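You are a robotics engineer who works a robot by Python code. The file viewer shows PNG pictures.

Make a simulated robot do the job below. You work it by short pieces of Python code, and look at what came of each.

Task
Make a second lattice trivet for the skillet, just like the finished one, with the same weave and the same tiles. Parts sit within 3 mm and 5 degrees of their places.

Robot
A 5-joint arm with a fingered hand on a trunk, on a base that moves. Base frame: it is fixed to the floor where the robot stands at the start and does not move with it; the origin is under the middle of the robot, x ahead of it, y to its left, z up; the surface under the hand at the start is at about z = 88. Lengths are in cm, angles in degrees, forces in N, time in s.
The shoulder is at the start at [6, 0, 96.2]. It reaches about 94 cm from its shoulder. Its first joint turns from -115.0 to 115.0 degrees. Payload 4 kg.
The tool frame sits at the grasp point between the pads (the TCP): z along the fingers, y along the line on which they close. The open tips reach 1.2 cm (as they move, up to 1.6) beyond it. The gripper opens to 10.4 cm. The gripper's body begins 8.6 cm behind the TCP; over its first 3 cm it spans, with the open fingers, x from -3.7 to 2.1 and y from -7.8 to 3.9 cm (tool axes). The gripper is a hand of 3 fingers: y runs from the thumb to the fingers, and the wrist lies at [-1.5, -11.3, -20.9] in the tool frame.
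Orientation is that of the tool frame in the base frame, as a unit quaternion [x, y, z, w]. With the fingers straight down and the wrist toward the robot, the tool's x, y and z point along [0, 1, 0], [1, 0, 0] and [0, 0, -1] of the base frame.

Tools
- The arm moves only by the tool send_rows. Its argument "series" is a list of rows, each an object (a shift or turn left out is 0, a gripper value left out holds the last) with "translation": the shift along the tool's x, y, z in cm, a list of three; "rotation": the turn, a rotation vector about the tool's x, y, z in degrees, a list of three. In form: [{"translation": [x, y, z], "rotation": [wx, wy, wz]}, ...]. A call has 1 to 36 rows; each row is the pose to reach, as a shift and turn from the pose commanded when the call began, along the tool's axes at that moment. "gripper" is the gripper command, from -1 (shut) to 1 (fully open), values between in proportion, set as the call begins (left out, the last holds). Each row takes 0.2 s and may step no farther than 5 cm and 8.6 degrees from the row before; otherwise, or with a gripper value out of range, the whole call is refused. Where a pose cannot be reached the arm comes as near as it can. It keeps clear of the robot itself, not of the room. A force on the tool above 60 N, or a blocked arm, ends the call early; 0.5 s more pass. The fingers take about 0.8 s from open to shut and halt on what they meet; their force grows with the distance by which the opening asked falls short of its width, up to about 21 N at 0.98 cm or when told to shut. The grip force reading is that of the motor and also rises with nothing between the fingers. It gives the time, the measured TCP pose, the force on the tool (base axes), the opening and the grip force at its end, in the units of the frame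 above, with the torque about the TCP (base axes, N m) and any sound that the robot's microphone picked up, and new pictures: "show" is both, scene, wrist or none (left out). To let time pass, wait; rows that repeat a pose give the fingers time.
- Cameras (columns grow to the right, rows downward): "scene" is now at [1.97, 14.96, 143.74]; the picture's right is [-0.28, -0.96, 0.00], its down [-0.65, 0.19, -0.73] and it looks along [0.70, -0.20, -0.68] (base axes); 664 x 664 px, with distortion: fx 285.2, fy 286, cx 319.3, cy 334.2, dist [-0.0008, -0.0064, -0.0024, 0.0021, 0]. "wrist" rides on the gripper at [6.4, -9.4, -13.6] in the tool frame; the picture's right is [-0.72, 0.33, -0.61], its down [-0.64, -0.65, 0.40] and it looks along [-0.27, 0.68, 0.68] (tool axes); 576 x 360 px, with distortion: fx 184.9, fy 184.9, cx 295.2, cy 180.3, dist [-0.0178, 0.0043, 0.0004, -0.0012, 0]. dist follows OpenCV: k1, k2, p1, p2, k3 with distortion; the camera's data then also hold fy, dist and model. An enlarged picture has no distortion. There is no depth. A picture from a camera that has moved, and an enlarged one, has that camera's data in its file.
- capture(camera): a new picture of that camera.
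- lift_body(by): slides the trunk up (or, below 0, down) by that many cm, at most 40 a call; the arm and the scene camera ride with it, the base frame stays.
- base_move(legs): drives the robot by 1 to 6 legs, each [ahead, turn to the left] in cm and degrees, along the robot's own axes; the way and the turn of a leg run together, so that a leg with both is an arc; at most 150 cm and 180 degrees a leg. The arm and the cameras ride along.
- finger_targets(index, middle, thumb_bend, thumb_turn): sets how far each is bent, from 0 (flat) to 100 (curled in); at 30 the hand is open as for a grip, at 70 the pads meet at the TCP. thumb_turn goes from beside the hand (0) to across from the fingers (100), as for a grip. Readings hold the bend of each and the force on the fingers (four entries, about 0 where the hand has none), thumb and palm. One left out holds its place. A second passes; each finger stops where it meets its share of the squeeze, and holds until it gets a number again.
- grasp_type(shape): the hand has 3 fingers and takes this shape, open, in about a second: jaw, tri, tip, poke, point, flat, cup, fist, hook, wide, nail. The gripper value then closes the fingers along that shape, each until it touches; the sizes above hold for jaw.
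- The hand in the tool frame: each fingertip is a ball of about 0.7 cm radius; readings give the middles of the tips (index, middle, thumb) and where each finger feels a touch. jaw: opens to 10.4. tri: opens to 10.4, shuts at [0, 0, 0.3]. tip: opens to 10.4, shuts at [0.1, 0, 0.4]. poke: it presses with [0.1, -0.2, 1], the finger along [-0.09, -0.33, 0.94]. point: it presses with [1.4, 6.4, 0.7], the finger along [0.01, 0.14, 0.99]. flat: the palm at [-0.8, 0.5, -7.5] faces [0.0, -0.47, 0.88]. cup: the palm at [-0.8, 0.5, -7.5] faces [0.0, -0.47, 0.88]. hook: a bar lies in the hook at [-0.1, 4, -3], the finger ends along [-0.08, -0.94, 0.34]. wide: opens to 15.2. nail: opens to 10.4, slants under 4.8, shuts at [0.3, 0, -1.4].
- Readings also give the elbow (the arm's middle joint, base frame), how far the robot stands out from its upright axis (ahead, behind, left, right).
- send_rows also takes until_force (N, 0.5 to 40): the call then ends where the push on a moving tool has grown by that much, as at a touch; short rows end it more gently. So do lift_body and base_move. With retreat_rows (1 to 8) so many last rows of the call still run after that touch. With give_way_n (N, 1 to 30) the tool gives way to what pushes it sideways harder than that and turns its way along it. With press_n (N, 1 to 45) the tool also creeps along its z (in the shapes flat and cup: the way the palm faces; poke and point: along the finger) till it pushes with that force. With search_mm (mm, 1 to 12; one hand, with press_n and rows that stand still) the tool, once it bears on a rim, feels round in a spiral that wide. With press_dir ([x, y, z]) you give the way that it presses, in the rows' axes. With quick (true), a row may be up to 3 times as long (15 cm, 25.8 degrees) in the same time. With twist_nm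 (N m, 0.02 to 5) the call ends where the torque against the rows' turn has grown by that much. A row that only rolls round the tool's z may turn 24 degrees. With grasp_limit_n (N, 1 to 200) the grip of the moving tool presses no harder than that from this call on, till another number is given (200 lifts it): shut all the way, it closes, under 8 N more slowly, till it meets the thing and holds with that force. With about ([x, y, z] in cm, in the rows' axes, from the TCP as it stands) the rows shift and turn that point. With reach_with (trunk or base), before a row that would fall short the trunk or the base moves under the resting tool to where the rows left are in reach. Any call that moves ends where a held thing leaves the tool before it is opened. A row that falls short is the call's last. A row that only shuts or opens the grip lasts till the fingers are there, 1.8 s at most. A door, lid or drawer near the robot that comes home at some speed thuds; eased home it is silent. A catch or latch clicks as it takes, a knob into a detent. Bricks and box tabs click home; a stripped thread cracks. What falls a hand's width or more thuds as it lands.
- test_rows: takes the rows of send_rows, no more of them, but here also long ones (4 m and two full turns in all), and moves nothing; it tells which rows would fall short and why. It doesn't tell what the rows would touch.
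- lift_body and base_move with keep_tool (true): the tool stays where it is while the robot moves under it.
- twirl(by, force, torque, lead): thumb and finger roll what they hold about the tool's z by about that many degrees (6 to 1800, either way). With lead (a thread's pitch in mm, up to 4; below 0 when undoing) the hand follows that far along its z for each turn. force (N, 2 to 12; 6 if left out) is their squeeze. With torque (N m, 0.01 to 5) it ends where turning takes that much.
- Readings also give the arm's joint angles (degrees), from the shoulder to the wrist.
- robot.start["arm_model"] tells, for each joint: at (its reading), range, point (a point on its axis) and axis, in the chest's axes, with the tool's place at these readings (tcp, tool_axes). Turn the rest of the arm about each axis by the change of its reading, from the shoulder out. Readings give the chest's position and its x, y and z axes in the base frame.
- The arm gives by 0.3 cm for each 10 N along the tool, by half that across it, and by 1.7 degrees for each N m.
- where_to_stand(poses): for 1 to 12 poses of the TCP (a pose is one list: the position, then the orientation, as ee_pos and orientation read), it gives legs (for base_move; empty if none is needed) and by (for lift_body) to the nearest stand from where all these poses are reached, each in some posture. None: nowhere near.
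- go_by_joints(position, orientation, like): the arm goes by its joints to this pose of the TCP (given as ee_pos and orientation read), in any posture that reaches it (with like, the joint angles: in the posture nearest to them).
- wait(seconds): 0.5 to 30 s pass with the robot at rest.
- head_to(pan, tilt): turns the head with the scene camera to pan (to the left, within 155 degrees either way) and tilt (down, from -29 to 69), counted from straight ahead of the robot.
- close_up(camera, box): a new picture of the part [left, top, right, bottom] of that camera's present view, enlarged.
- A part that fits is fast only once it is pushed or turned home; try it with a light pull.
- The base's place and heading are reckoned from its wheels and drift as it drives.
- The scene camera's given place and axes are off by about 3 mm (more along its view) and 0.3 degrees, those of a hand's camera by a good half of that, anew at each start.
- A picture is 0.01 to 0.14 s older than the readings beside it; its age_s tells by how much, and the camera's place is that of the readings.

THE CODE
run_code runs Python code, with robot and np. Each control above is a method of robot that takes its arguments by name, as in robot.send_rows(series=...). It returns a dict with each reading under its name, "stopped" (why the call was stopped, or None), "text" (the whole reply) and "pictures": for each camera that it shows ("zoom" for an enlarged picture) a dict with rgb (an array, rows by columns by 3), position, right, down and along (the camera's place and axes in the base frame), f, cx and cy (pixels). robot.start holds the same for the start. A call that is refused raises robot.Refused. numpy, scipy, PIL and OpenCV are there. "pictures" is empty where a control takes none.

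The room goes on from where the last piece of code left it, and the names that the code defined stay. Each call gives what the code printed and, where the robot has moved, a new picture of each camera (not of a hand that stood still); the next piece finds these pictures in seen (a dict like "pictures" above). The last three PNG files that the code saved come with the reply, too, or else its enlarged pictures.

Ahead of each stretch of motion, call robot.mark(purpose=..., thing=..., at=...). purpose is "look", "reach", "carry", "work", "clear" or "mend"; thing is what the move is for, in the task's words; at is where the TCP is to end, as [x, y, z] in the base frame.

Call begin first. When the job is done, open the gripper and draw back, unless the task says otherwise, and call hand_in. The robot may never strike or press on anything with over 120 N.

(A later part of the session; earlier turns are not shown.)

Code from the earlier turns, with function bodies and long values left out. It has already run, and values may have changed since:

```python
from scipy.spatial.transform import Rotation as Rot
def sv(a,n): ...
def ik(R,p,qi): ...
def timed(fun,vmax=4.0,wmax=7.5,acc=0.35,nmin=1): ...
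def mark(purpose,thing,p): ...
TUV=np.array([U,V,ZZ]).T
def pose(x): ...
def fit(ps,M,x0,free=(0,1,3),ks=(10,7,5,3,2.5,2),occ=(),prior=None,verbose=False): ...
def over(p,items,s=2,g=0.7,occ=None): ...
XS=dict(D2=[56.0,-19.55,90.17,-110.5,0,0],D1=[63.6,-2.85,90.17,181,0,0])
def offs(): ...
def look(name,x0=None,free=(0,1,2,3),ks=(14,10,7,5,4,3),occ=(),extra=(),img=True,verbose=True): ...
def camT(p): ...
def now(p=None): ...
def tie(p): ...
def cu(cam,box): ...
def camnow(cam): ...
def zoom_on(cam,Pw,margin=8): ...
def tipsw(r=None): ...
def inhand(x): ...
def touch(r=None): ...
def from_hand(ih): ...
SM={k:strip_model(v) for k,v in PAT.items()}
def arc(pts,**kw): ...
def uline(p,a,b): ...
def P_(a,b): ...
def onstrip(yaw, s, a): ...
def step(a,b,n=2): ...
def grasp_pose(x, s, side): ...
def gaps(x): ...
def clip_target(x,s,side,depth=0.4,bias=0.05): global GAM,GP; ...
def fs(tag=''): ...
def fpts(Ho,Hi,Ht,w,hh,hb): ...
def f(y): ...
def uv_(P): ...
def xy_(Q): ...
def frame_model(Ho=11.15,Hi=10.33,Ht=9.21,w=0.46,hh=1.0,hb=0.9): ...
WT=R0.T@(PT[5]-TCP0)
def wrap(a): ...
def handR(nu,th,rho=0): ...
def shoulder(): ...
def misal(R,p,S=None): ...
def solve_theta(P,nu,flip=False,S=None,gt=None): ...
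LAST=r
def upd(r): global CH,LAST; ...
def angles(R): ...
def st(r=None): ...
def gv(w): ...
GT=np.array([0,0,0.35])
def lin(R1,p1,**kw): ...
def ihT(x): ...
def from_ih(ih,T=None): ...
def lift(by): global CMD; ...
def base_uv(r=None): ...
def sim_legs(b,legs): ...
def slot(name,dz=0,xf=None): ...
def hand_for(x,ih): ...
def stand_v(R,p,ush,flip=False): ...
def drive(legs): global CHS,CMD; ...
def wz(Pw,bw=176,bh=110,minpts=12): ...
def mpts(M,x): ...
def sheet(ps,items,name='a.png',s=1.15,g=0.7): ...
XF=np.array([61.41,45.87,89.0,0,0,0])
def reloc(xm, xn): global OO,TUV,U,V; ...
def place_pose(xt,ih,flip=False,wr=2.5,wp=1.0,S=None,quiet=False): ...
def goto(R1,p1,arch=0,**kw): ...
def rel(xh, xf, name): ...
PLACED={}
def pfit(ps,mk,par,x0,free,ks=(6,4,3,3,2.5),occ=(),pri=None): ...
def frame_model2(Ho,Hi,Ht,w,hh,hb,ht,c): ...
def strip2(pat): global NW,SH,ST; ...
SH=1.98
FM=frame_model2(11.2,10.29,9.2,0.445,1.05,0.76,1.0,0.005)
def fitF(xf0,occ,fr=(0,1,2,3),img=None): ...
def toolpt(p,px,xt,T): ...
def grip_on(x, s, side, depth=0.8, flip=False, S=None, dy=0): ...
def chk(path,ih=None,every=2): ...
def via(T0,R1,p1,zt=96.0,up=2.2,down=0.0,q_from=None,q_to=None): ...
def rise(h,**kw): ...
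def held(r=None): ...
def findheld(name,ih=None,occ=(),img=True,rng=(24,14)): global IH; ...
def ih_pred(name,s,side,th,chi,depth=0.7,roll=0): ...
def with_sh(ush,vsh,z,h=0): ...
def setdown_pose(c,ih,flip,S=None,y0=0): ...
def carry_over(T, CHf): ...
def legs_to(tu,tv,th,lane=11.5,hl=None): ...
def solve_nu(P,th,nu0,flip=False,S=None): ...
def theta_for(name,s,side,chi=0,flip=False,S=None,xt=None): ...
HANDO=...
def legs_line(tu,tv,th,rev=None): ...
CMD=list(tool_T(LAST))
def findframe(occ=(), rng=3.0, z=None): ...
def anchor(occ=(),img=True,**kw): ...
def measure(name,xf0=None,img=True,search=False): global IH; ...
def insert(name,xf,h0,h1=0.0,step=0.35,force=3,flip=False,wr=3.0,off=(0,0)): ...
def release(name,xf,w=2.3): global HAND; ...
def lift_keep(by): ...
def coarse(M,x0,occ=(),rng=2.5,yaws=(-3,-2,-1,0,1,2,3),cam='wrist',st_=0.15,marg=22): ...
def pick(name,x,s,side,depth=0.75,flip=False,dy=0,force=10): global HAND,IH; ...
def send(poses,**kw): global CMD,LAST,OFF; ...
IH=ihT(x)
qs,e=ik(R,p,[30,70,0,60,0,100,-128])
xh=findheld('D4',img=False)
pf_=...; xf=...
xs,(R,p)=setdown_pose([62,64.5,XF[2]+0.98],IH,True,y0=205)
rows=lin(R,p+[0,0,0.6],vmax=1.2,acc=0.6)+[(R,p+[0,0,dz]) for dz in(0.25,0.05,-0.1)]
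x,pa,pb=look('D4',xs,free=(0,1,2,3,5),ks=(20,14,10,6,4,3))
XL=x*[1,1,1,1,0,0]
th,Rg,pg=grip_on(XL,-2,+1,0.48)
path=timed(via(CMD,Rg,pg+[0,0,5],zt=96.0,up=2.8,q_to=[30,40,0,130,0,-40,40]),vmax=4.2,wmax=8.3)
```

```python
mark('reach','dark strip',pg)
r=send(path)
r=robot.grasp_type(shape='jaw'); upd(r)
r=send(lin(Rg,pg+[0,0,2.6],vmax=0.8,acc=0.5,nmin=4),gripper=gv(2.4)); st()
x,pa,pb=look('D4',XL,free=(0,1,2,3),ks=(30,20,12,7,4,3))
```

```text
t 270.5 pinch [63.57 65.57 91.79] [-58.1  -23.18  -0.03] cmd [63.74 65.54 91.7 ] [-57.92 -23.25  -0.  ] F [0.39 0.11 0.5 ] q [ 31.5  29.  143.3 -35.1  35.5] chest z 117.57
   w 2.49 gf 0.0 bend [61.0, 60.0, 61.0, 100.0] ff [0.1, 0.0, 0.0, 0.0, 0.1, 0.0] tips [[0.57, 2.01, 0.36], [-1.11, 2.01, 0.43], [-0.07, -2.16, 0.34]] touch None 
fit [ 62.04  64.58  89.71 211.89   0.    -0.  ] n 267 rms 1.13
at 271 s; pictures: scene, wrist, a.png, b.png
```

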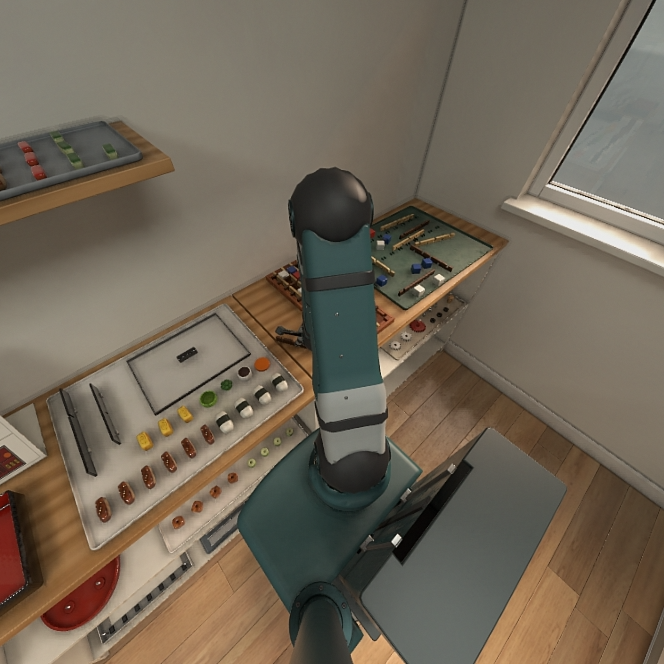

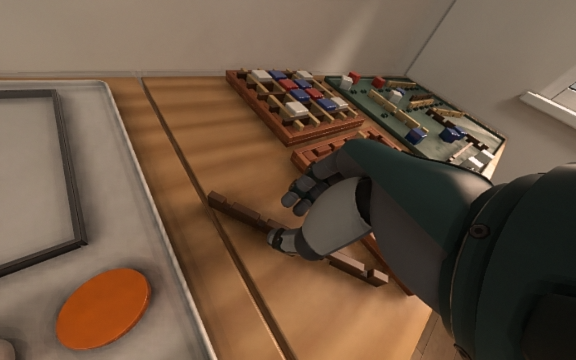

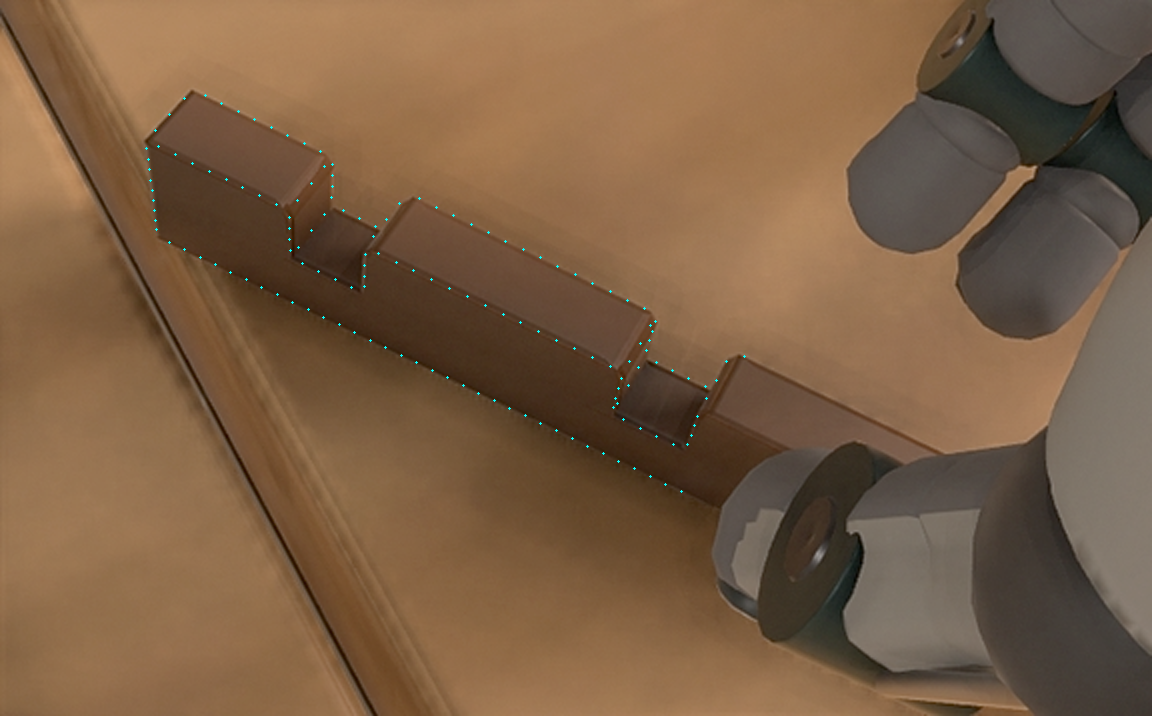

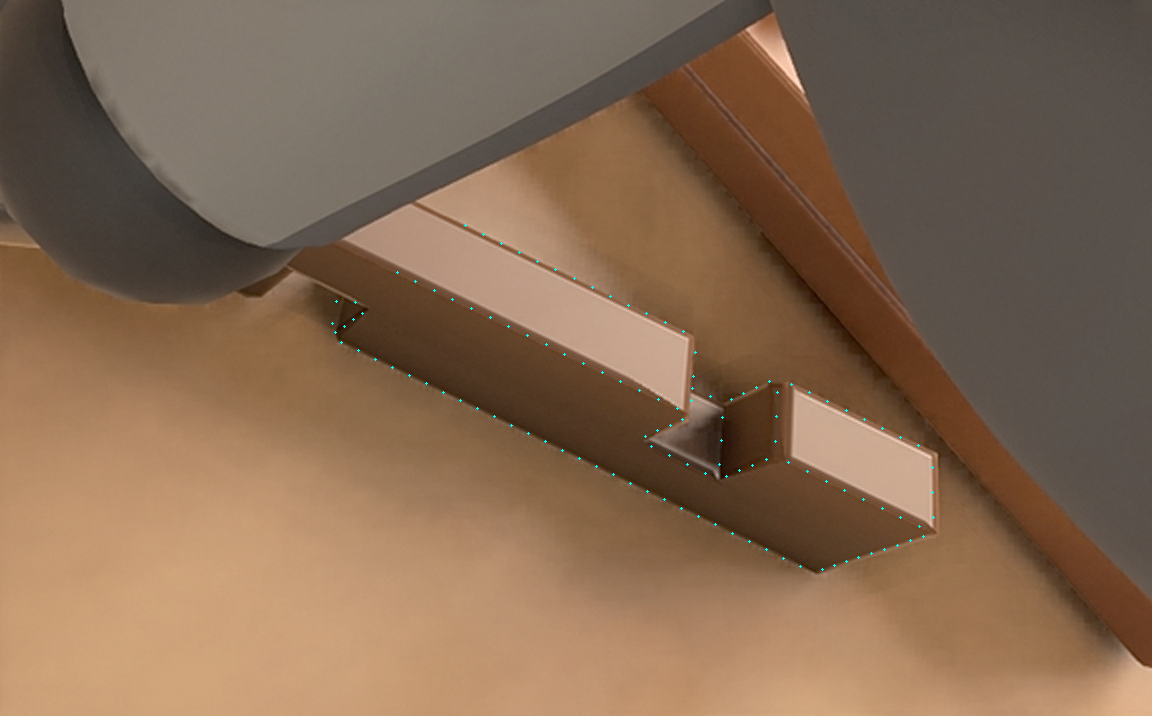

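```python
ok=pick('D4',x,-2,+1,0.47,dy=0.05,force=14); print(ok)
if ok:
    mark('carry','dark strip',xy_([65.4,47.9,90.5]))
    r=rise(7); st(); xh=findheld('D4')
    Rp,pp=hand_for(slot('D4'),IH); print(angles(Rp),[(u_,stand_v(Rp,pp,u_)) for u_ in(19,21,23)])
```

```text
theta -23.5
t 273.3 pinch [63.53 65.73 89.28] [-57.96 -23.44   0.02] cmd [63.77 65.6  89.24] [-58.11 -23.52  -0.  ] F [-0.03 -0.04  0.69] q [ 31.4  34.2 142.2 -39.3  35.6] chest z 117.57
   w 0.25 gf 13.9 bend [68.0, 69.0, 69.0, 100.0] ff [6.6, 4.0, 0.1, 0.0, 10.4, 0.0] tips [[0.63, 0.81, 0.39], [-1.13, 0.87, 0.41], [-0.03, -0.94, 0.25]] touch [[0.59, 0.39, 0.31], [-1.03, 0.4, 0.4], [-0.06, -0.37, 0.25]] 
True
t 274.8 pinch [63.49 65.68 96.43] [-57.96 -23.44   0.02] cmd [63.77 65.6  96.24] [-58.11 -23.52  -0.  ] F [ 0.05 -0.19  0.7 ] q [ 31.4  19.1 144.9 -26.8  35.6] chest z 117.57
   w 0.16 gf 13.8 bend [69.0, 69.0, 69.0, 100.0] ff [8.7, 4.8, 0.1, 0.0, 13.7, 0.1] tips [[0.63, 0.81, 0.39], [-1.09, 0.8, 0.43], [-0.03, -0.93, 0.23]] touch [[0.65, 0.34, 0.38], [-1.08, 0.4, 0.35], [0.02, -0.37, 0.24]] 
search 0.0311 -1.0 1.0 0
fit [  62.08   64.56   96.68 -148.93    1.35   -3.9 ] n 264 rms 0.95
[  0.83 -22.11  -3.88] [(19, np.float64(21.957131950693757)), (21, np.float64(22.916827396157128)), (23, np.float64(23.8765228416205))]
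at 275 s; pictures: scene, wrist, a.png, b.png
```

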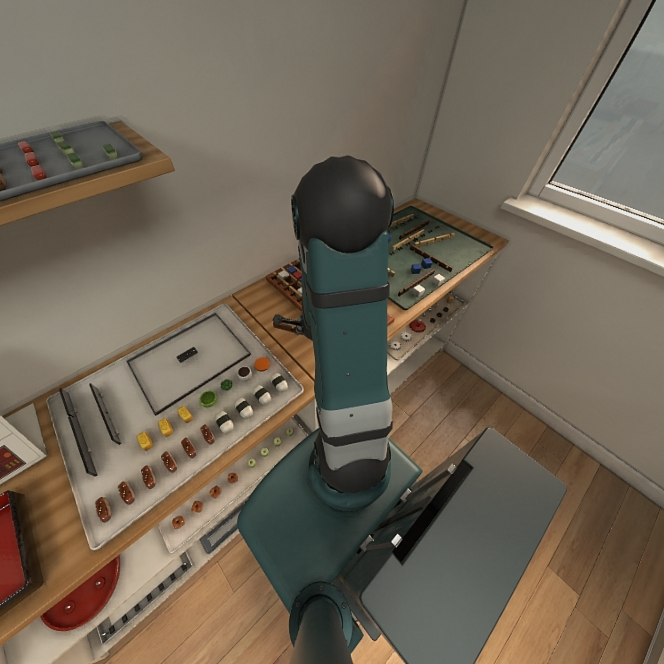

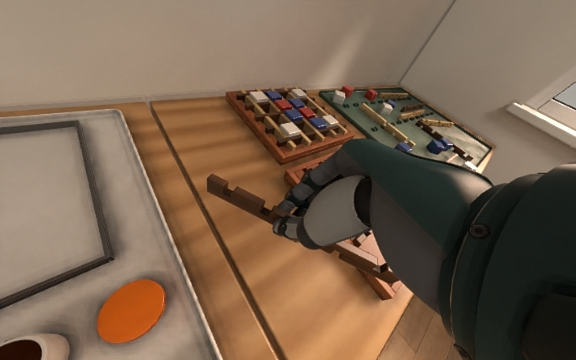

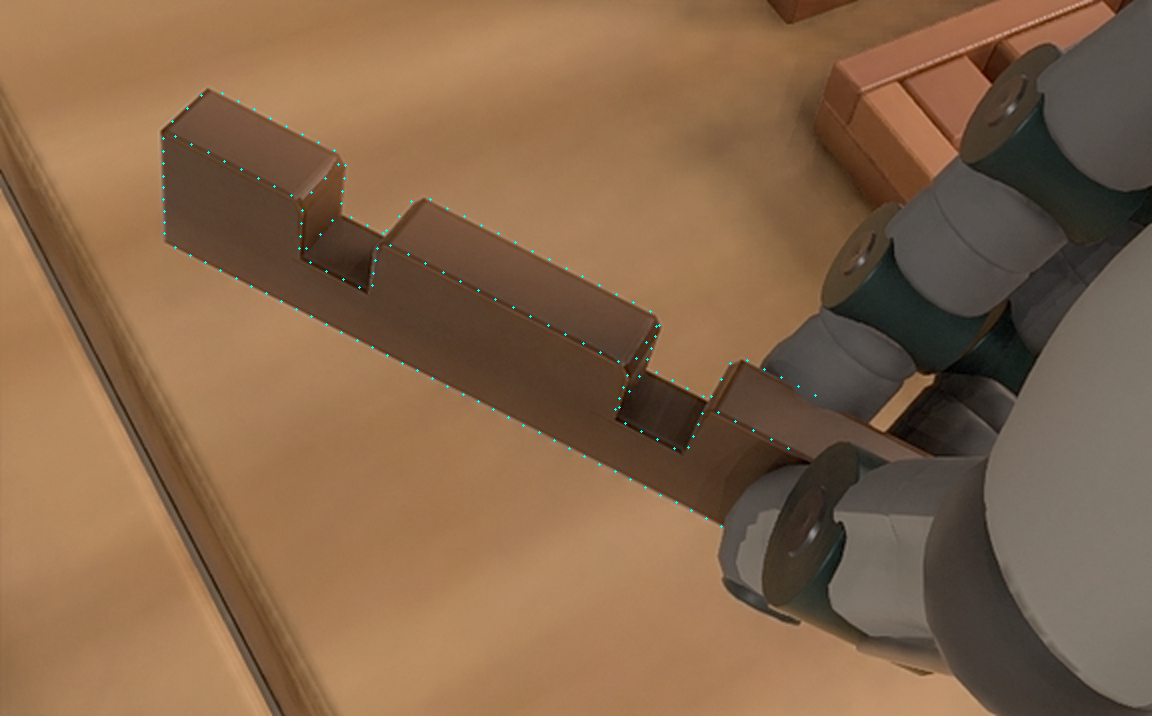

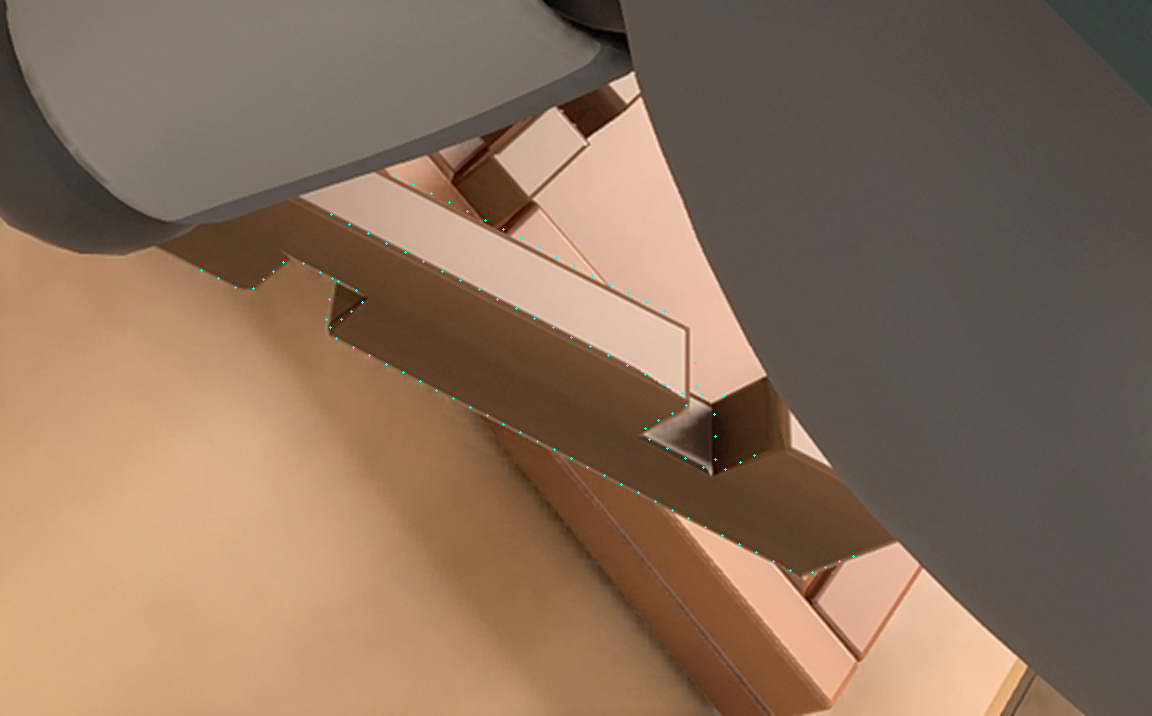

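```python
def stand_for_pick(x,s,side,th,ush=24.3,flip=False,dnu=0):
    Ro,t=pose(x); P=t+Ro@np.array([s,0,-0.7]); R=handR(x[3]+90*side+dnu,th); p=P-R@GT; v=stand_v(R,p,ush)
    w=p+R@WT-xy_([ush,v,0]); return round(v,1),round(np.linalg.norm(w[:2]),1)
for n in('L1','L2','L5'):
    for s_ in(-2,2):
        for vs in(-8,-14):
            S=xy_([24.3,vs,118]); th=theta_for(n,s_,+1,0,S=S); R,p=hand_for(slot(n),ih_pred(n,s_,1,th,0))
            x=XS[n].copy(); x[3]-=180
            print(n,s_,vs,'theta %.1f wrist %.1f'%(th,np.linalg.norm((p+R@WT-S)[:2])),'pick stand',stand_for_pick(x,s_,+1,th))
print('D1 pick from left (y to the right):',[(th,stand_for_pick(XS['D1'],2,+1,th)) for th in(-20,-25,-30,-35)])
for th in(-20,-25,-30,-35):
    R,p=hand_for(slot('D1'),ih_pred('D1',2,1,th,0)); print(th,[round(stand_v(R,p,u_),1) for u_ in(18,24)])
```

```text
L1 -2 -8 theta 24.4 wrist 57.6 pick stand (np.float64(39.1), np.float64(55.5))
L1 -2 -14 theta 22.3 wrist 63.3 pick stand (np.float64(35.3), np.float64(53.1))
L1 2 -8 theta 27.3 wrist 59.1 pick stand (np.float64(38.9), np.float64(56.9))
L1 2 -14 theta 24.9 wrist 64.7 pick stand (np.float64(34.6), np.float64(54.0))
L2 -2 -8 theta 26.1 wrist 53.9 pick stand (np.float64(29.9), np.float64(48.7))
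L2 -2 -14 theta 23.6 wrist 59.5 pick stand (np.float64(26.9), np.float64(47.6))
L2 2 -8 theta 29.1 wrist 55.4 pick stand (np.float64(29.6), np.float64(50.1))
L2 2 -14 theta 26.4 wrist 61.0 pick stand (np.float64(26.3), np.float64(48.7))
L5 -2 -8 theta 32.8 wrist 42.5 pick stand (np.float64(51.9), np.float64(75.6))
L5 -2 -14 theta 29.0 wrist 48.2 pick stand (np.float64(45.4), np.float64(72.0))
L5 2 -8 theta 36.9 wrist 44.2 pick stand (np.float64(54.2), np.float64(78.9))
L5 2 -14 theta 32.5 wrist 49.8 pick stand (np.float64(47.0), np.float64(74.6))
D1 pick from left (y to the right): [(-20, (np.float64(68.5), np.float64(66.2))), (-25, (np.float64(54.1), np.float64(52.6))), (-30, (np.float64(44.7), np.float64(43.7))), (-35, (np.float64(38.0), np.float64(37.5)))]
-20 [np.float64(24.3), np.float64(27.0)]
-25 [np.float64(20.0), np.float64(23.4)]
-30 [np.float64(16.0), np.float64(19.9)]
-35 [np.float64(12.1), np.float64(16.7)]
at 275 s; pictures: none, as the robot has not moved
```

```python
legs=legs_to(15.5,23.1,0,hl=-90); print(legs)
r=drive(legs); st()
xh=findheld('D4',img=False)
Rp,pp=place_pose(slot('D4',4.5),IH); print(angles(Rp),ik(Rp,pp,LAST['joint angles']))
r=robot.head_to(pan=12,tilt=50); upd(r)
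pz=zoom_on('scene',mpts(FM,XF),25); sv(over(pz,[(FM,XF+[0,0,.3,0,0,0])]),'a.png')
```

```text
[[-11.77, -91.11], [64.37, 0.0], [6.28, 90.0]]
drive None 286.0 [23.63, 18.87, -13.6] [17.48 24.8   2.2 ] 
t 286.0 pinch [62.34  7.04 96.47] [-57.12 -23.47   0.08] cmd [62.54  7.18 96.38] [-57.02 -23.52  -0.  ] F [-0.19 -0.05  0.6 ] q [ 31.4  19.  144.8 -26.6  35.8] chest z 117.71
   w 0.15 gf 14.1 bend [70.0, 70.0, 69.0, 100.0] ff [7.3, 5.7, 0.0, 0.0, 13.1, 0.0] tips [[0.63, 0.81, 0.39], [-1.04, 0.72, 0.44], [-0.03, -0.93, 0.23]] touch [[0.58, 0.45, 0.41], [-1.0, 0.36, 0.39], [-0.05, -0.38, 0.28]] 
search 0.0325 0.0 -0.5 0
fit [  60.86    6.2    96.85 -148.6     1.19   -2.53] n 269 rms 0.94
misfit 3.78 -> pitch, roll [-1.17  3.23]
[  1.71 -20.99  -5.68] (array([-22.56,  27.39,   0.  , 137.2 ,   0.  , -31.56,  29.19]), np.float64(7.418868528082914e-06))
at 288 s; pictures: scene, wrist, a.png
```

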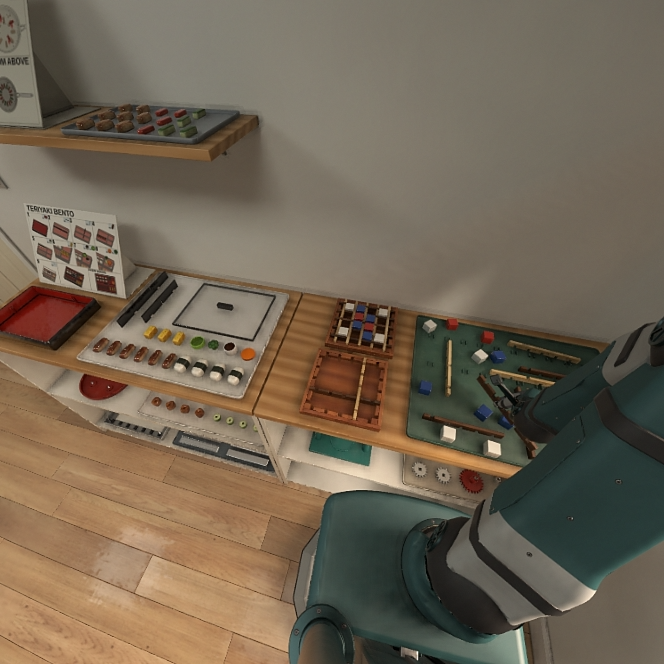

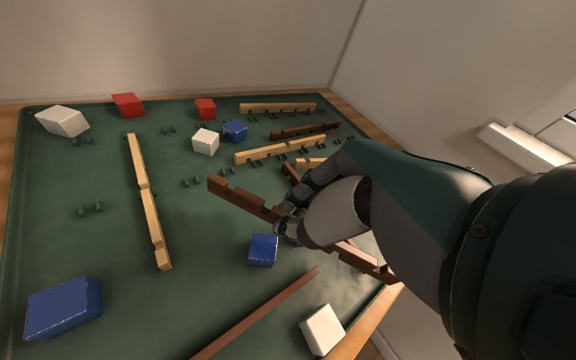

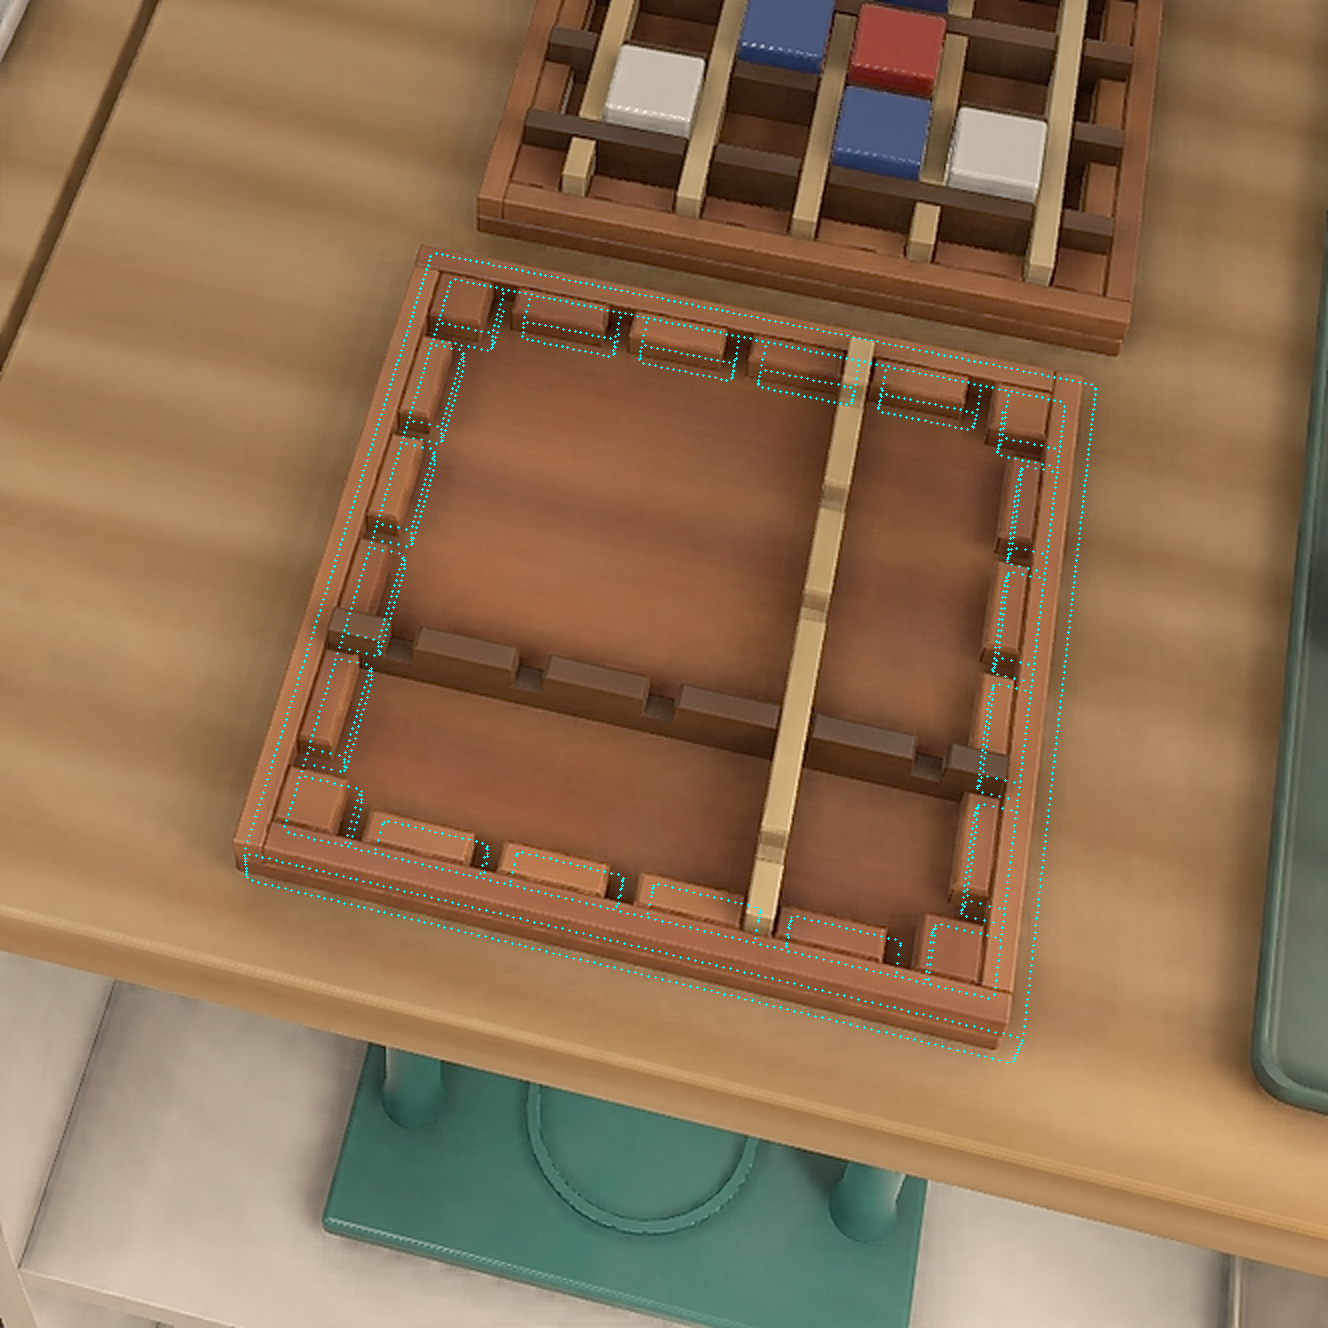

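```python
def anchor_scene():
    oc=[(SM[n],slot(n,0,XF*[1,1,0,1,1,1]+[0,0,89.26,0,0,0])) for n in PLACED]
    x,p=coarse(FM,XF*[1,1,0,1,1,1]+[0,0,89.26,0,0,0],occ=oc,rng=2.0,cam='scene',st_=0.2,marg=10,yaws=(-2,-1,0,1,2))
    reloc(x,XF); XF[2]=x[2]-0.3; print('base',base_uv(),'shoulder',uv_(shoulder())); return p
p=anchor_scene()
Rp,pp=place_pose(slot('D4',2.7),IH); print(angles(Rp),ik(Rp,pp,LAST['joint angles']))
```

```text
coarse 0.0367 0.2 0.4 0
fit [61.57 46.28 89.32  0.09  0.    0.  ] n 1740 rms 0.79
base [17.28 24.46  2.1 ] shoulder [ 23.27  24.68 117.72]
misfit 3.36 -> pitch, roll [-1.03  2.88]
[  1.69 -21.15  -5.34] (array([-22.91,  30.74,   0.  , 135.93,   0.  , -33.38,  29.57]), np.float64(1.6471439775755625e-06))
at 288 s; pictures: 558_zoom.png
```

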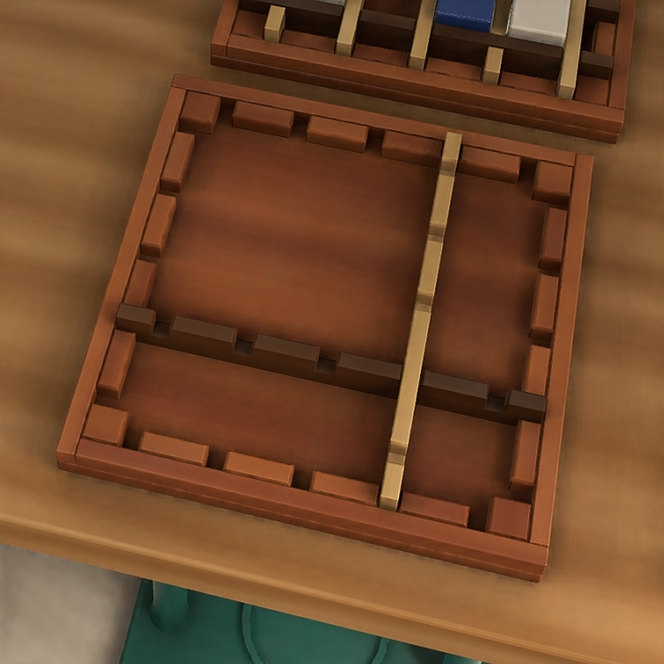

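```python
mark('carry','dark strip',pp-[0,0,2.7])
path=timed(via(CMD,Rp,pp,zt=96.5,up=0,down=1.5),vmax=4.2,wmax=8); chk(path,IH,every=5)
r=send(path); st()
xh,xf,d=measure('D4',search=True)
```

```text
0 [62.6  7.3 96.6] [-56. -23.  -0.] low 95.5(0) [ 30.  20. 144. -27.  36.] e0.00 ends [[69.6, 11.9, 95.0], [52.4, 1.0, 94.6]]
5 [68.5 23.7 96.5] [-31. -23.  -2.] low 95.3(1) [  7.  22. 141. -28.  33.] e0.00 ends [[73.0, 30.8, 94.7], [61.9, 13.6, 94.6]]
10 [66.9 43.6 96.4] [ -4. -21.  -5.] low 95.2(1) [-18.  25. 137. -29.  30.] e0.00 ends [[67.7, 52.0, 94.5], [65.7, 31.7, 94.8]]
13 [65.4 47.7 93.5] [  2. -21.  -5.] low 92.2(1) [-23.  31. 136. -33.  30.] e0.00 ends [[65.4, 56.1, 91.5], [65.4, 35.7, 91.9]]
rows 14 worst ik 0.00
t 290.7 pinch [65.32 47.74 93.46] [  1.56 -21.19  -5.33] cmd [65.42 47.83 93.17] [  1.69 -21.15  -5.34] F [-0.7   0.64  0.3 ] q [-22.9  29.8 136.2 -32.6  29.6] chest z 117.71
   w 0.16 gf 14.0 bend [70.0, 70.0, 69.0, 100.0] ff [7.3, 5.7, 0.0, 0.1, 12.9, 0.0] tips [[0.63, 0.81, 0.39], [-1.04, 0.72, 0.44], [-0.03, -0.93, 0.23]] touch [[0.59, 0.39, 0.35], [-1.09, 0.25, 0.41], [-0.04, -0.44, 0.27]] 
search 0.0307 1.0 2.5 8
fit [ 65.32  45.86  93.71 -89.93  -0.43   3.47] n 271 rms 0.75
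fit [ 65.32  45.86  93.71 -89.94  -0.44   3.47] n 271 rms 0.75
fit [61.84 46.3  88.77 -0.08  0.    0.  ] n 1124 rms 1.06
bottom edge vs slot (along, across, up): start [ 0.45 -0.42  2.87] mid [ 0.45 -0.4   2.94] end [ 0.45 -0.37  3.02] roll 3.5
at 291 s; pictures: scene, wrist, a.png
```

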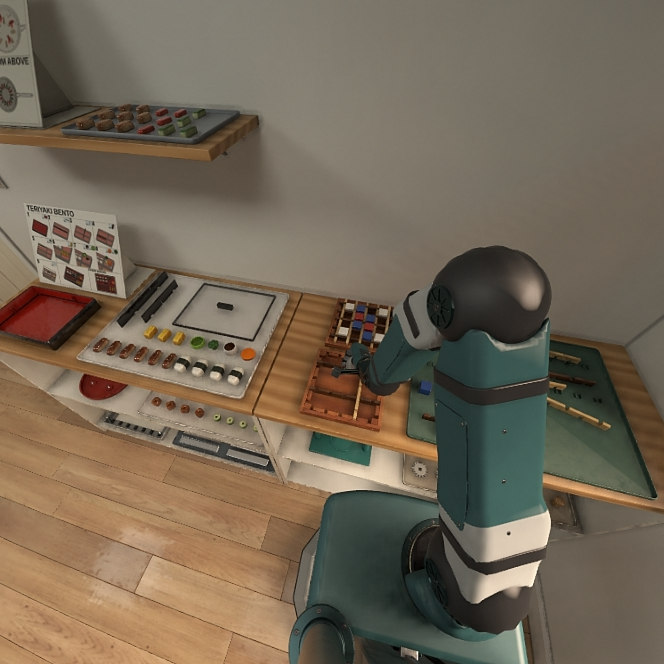

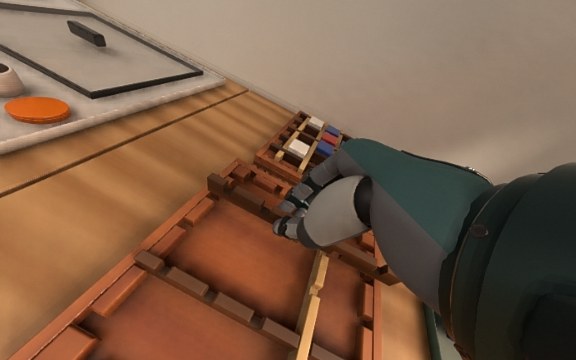

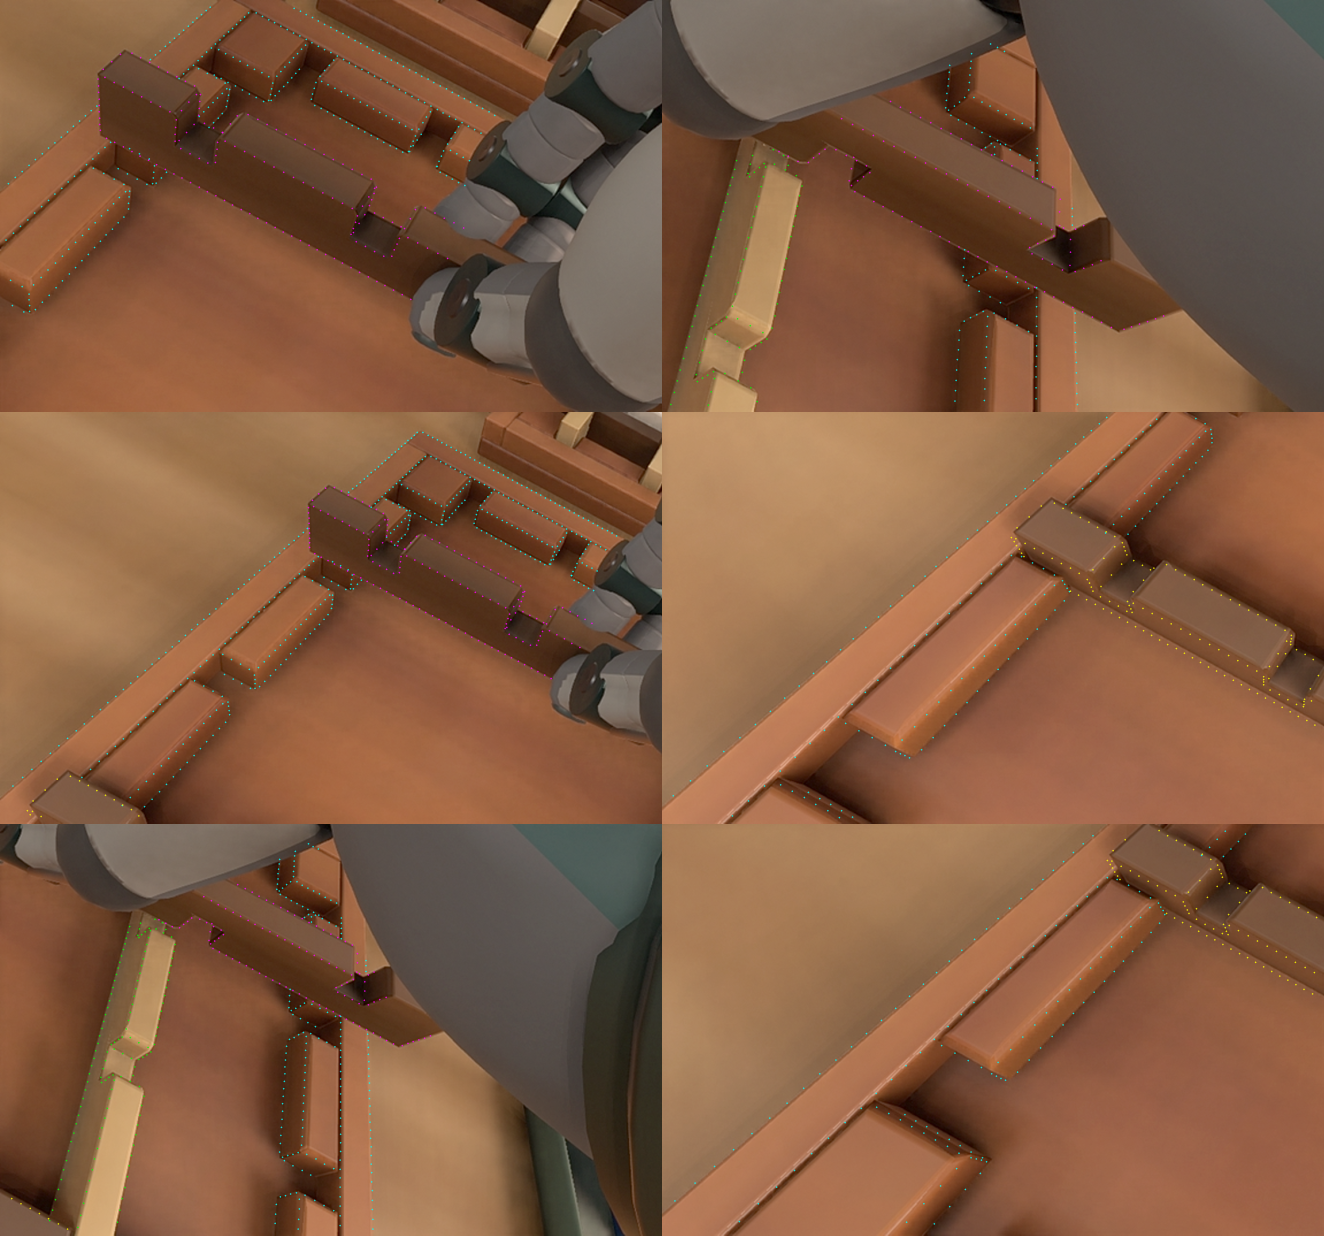

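```python
def combo():
    E=[FM['E']]; B=[FM['B']]; x0=np.array([0,0,0,0,0,0.]); Rf,tf=pose(x0)
    for n in PLACED:
        Ro,t=pose(slot(n,0,x0)); A=Rf.T@Ro; b=Rf.T@(t-tf)
        E.append(SM[n]['E']@A.T+b); Bn=SM[n]['B']@A.T+b; B.append(np.stack([Bn.min(1),Bn.max(1)],1))
    return dict(E=np.concatenate(E),B=np.concatenate(B),step=0.2)
def fitF(xf0,occ,fr=(0,1,2,3,4,5),zs=(0,)):
    M=combo(); pz=wz(mpts(FM,xf0)); best=None
    for dz in zs:
        xf=fit(pz,M,np.array(xf0,float)+[0,0,dz,0,0,0],free=(0,1,3),ks=(24,18,12),occ=occ); xf=fit(pz,M,xf,free=(0,1,2,3),ks=(14,10,8),occ=occ)
        xf=fit(pz,M,xf,free=fr,ks=(8,6,4,3),occ=occ,verbose=True)
    return xf,pz
xf,pz=fitF(xf,[(SM['D4'],xh)],zs=(0,-0.2,0.2)); d=rel(xh,xf,'D4')
sheet(pz[:6],[(combo(),xf),(SM['D4'],xh)])
```

```text
fit [61.89 46.3  88.72 -0.16 -0.05  0.17] n 1654 rms 1.03
fit [61.89 46.3  88.72 -0.16 -0.05  0.17] n 1656 rms 1.03
fit [61.89 46.3  88.72 -0.16 -0.05  0.17] n 1656 rms 1.03
bottom edge vs slot (along, across, up): start [ 0.44 -0.48  2.91] mid [ 0.44 -0.44  2.99] end [ 0.44 -0.41  3.06] roll 3.5
at 291 s; pictures: a.png
```

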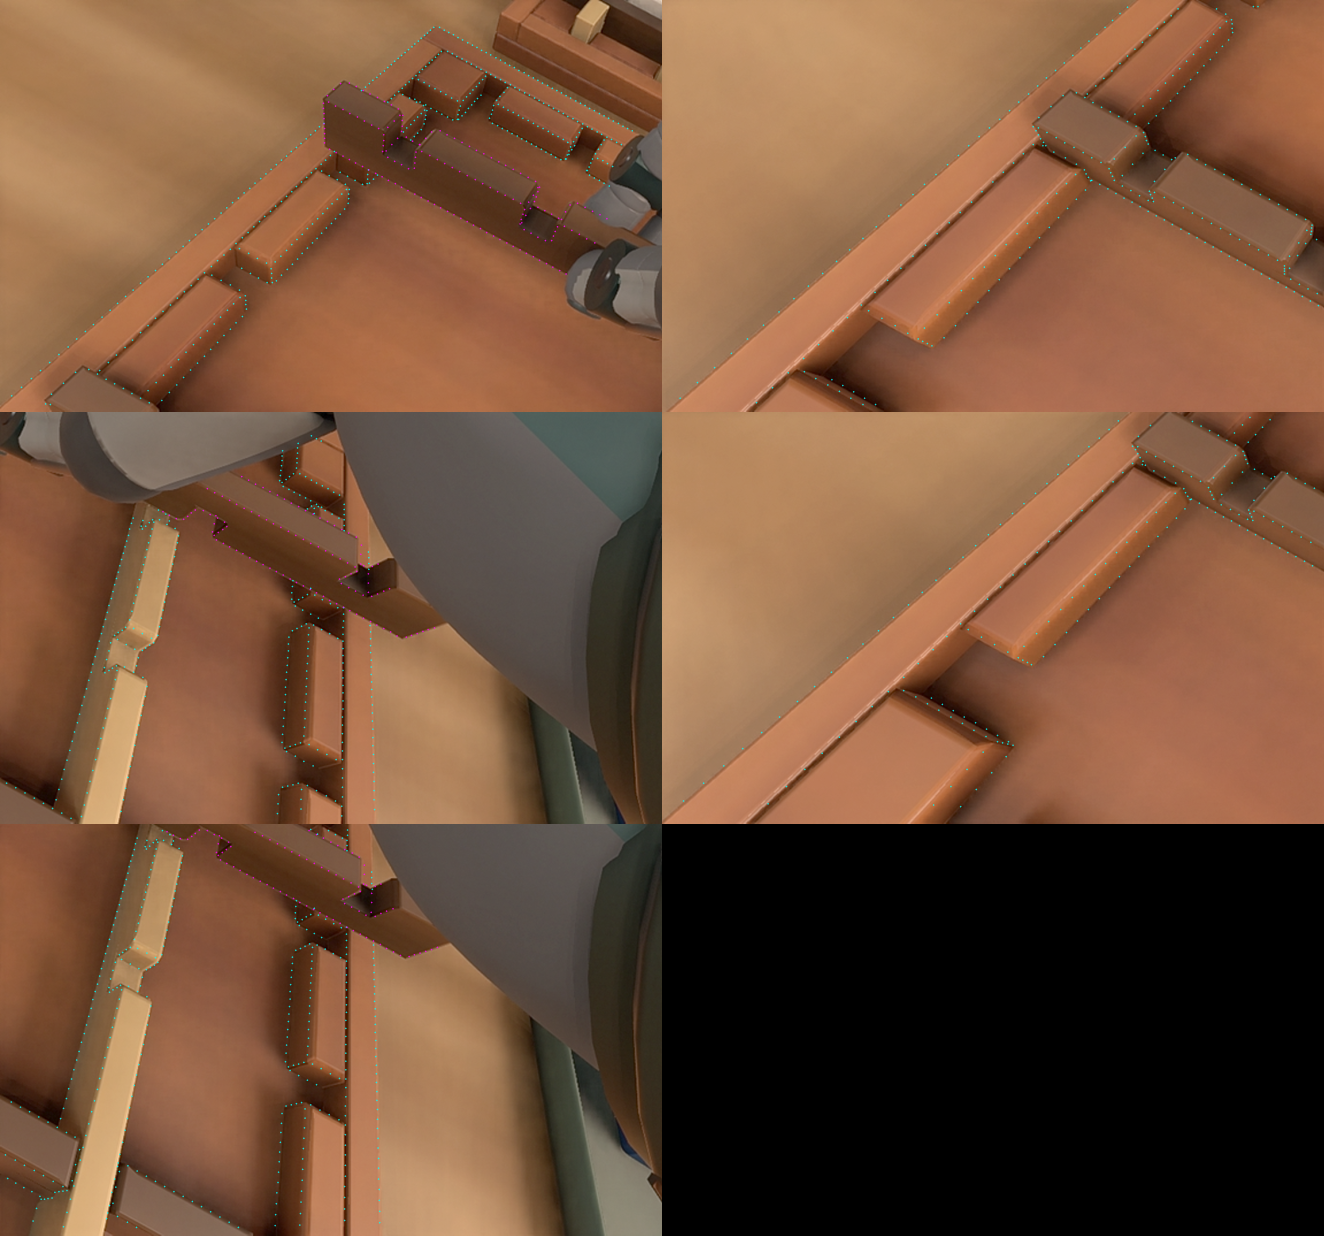

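```python
def measure(name,xf0=None,img=True,search=False):
    global IH
    xf0=XF if xf0 is None else xf0; M=combo(); oc=[(M,xf0)]
    if search: findheld(name,occ=oc,img=False,rng=(10,5))
    xh,pa,pb=look(name,from_ih(IH),free=(0,1,2,3,4,5),img=False,occ=oc); IH=ihT(xh)
    xf,pz=fitF(xf0,[(SM[name],xh)])
    if img: sheet([pa,pb]+pz[:2],[(M,xf),(SM[name],xh)])
    return xh,xf,rel(xh,xf,name)
def slot(name,dz=0,xf=None):
    xf=XF if xf is None else xf; Rf,tf=pose(xf); i=int(name[1])
    loc,yaw=(([(i-3)*4,0,SH+dz],-90) if name[0]=='D' else ([0,-(i-3)*4,SH+dz],0))
    Ro=TUV.T@Rf@Rot.from_euler('z',yaw,degrees=True).as_matrix()
    return np.r_[uv_(tf+Rf@np.array(loc,float)),Rot.from_matrix(Ro).as_euler('ZYX',degrees=True)]
def rel(xh,xf,name):
    Rs,ts=pose(slot(name,0,xf)); Ro,t=pose(xh); out=[]
    if Ro[:,0]@Rs[:,0]<0: Ro=Ro@np.diag([-1,-1,1])
    for s_ in(-9.8,0,9.8): out.append(Rs.T@(t+Ro@np.array([s_,0,-1.5])-ts)-np.array([s_,0,-1.5]))
    print('vs slot (along, across, up): start',out[0].round(2),'mid',out[1].round(2),'end',out[2].round(2),'roll %.1f'%xh[5]); return np.array(out)
Rp,pp=place_pose(slot('D4',2.2,xf),IH,wr=3.0); print(angles(Rp),uv_(pp)-uv_(CMD[1]))
r=send(lin(Rp,pp,vmax=0.6,wmax=1.5,acc=0.6,nmin=2)); st()
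xh,xf,d=measure('D4',xf)
```

```text
misfit 2.52 -> pitch, roll [-0.59  2.46]
[  1.46 -21.2   -4.38] [ 0.5   0.44 -0.81]
t 292.0 pinch [65.84 48.16 92.5 ] [  1.77 -20.89  -4.25] cmd [65.92 48.26 92.36] [  1.46 -21.2   -4.38] F [-0.22 -0.69 -0.3 ] q [-23.1  31.8 134.2 -31.6  29.9] chest z 117.71
   w 0.16 gf 14.0 bend [70.0, 70.0, 69.0, 100.0] ff [7.5, 5.6, 0.0, 0.1, 12.9, 0.0] tips [[0.63, 0.81, 0.39], [-1.04, 0.72, 0.44], [-0.03, -0.93, 0.23]] touch [[0.59, 0.4, 0.38], [-1.1, 0.32, 0.37], [-0.02, -0.36, 0.27]] 
fit [ 65.82  46.29  92.91 -90.15  -0.39   2.5 ] n 271 rms 0.77
fit [61.95 46.31 88.89 -0.39  0.    0.43] n 1550 rms 0.97
vs slot (along, across, up): start [-0.01 -0.11  1.9 ] mid [-0.01 -0.07  2.04] end [-0.01 -0.03  2.18] roll 2.5
at 292 s; pictures: scene, wrist, a.png
```

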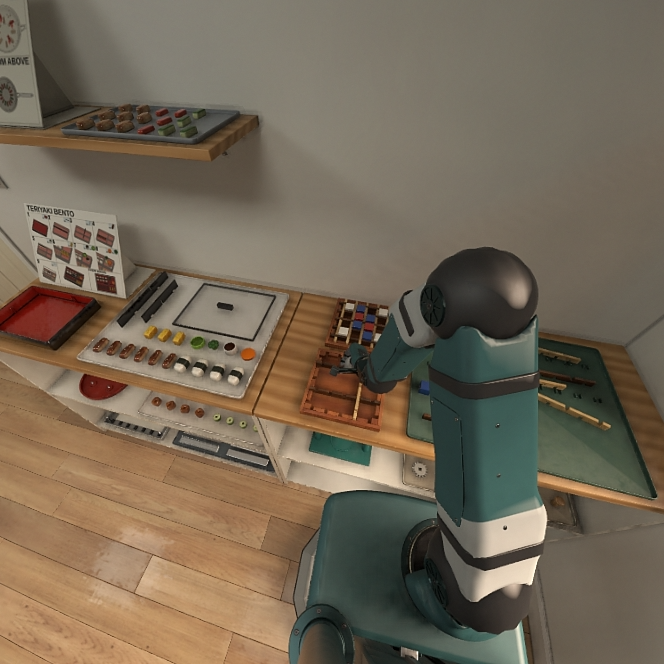

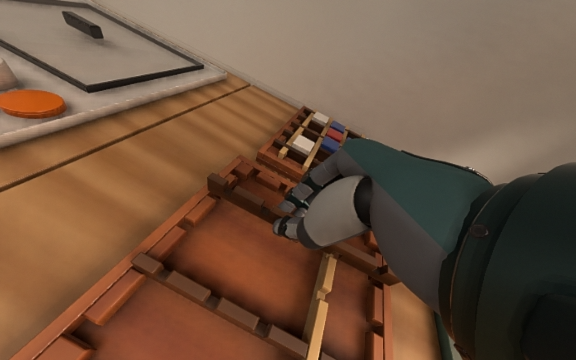

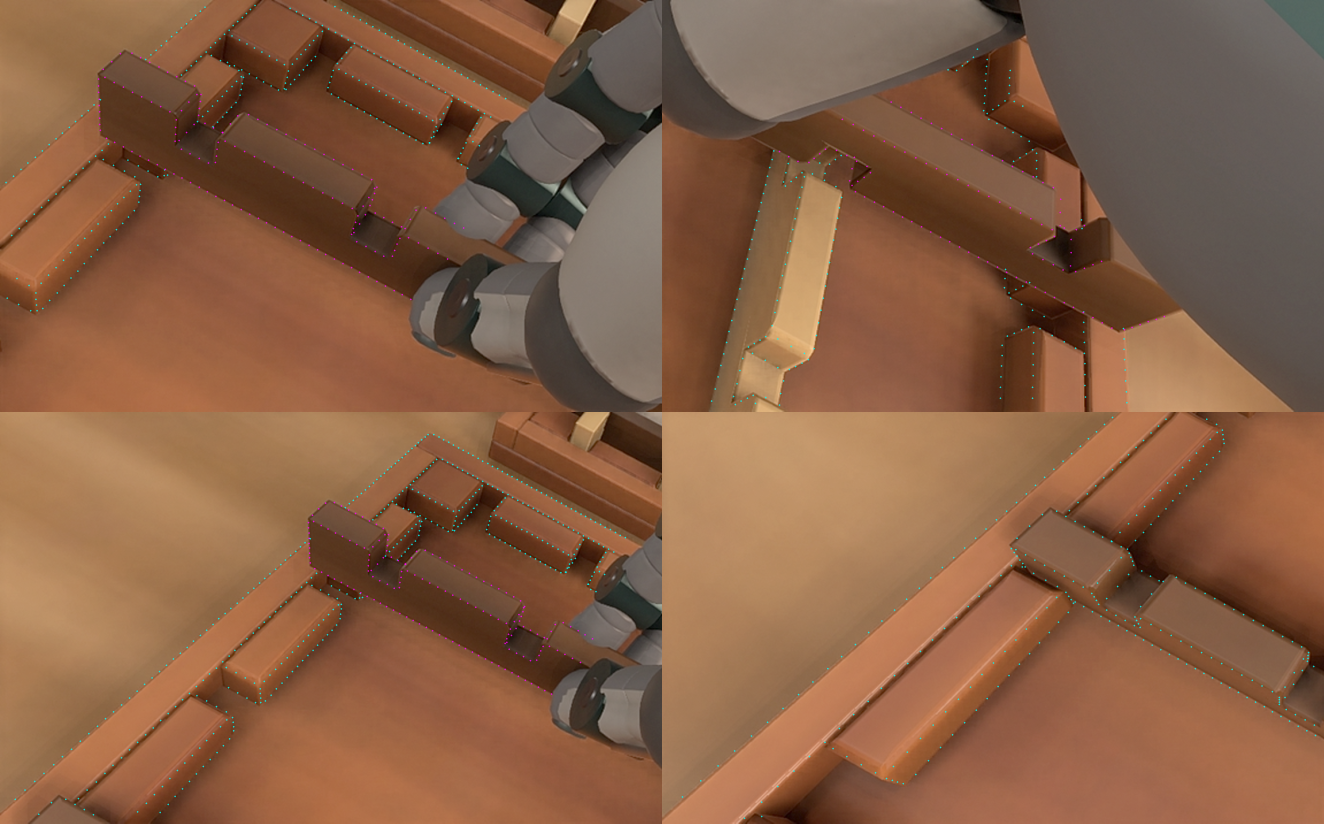

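```python
r=insert('D4',xf,1.75,0.1)
xh,xf,d=measure('D4',xf)
```

```text
misfit 2.62 -> pitch, roll [-0.6   2.55]
t 293.5 pinch [65.88 48.21 90.54] [  1.03 -21.32  -4.14] cmd [66.   48.26 90.43] [  1.2  -21.43  -4.44] F [-0.75  0.1   0.  ] q [-23.   35.4 133.4 -34.6  30.6] chest z 117.71
   w 0.16 gf 13.9 bend [70.0, 70.0, 69.0, 100.0] ff [7.3, 5.6, 0.0, 0.1, 13.4, 0.0] tips [[0.63, 0.81, 0.39], [-1.04, 0.72, 0.44], [-0.03, -0.93, 0.23]] touch [[0.6, 0.39, 0.37], [-1.1, 0.37, 0.35], [0.03, -0.39, 0.29]] 
fit [ 65.92  46.3   90.95 -90.04   0.06   1.43] n 241 rms 0.63
fit [61.94 46.29 88.9  -0.14 -0.34 -0.02] n 1346 rms 1.00
vs slot (along, across, up): start [-0.02  0.    0.06] mid [-0.02  0.02  0.05] end [-0.02  0.04  0.03] roll 1.4
at 294 s; pictures: scene, wrist, a.png
```

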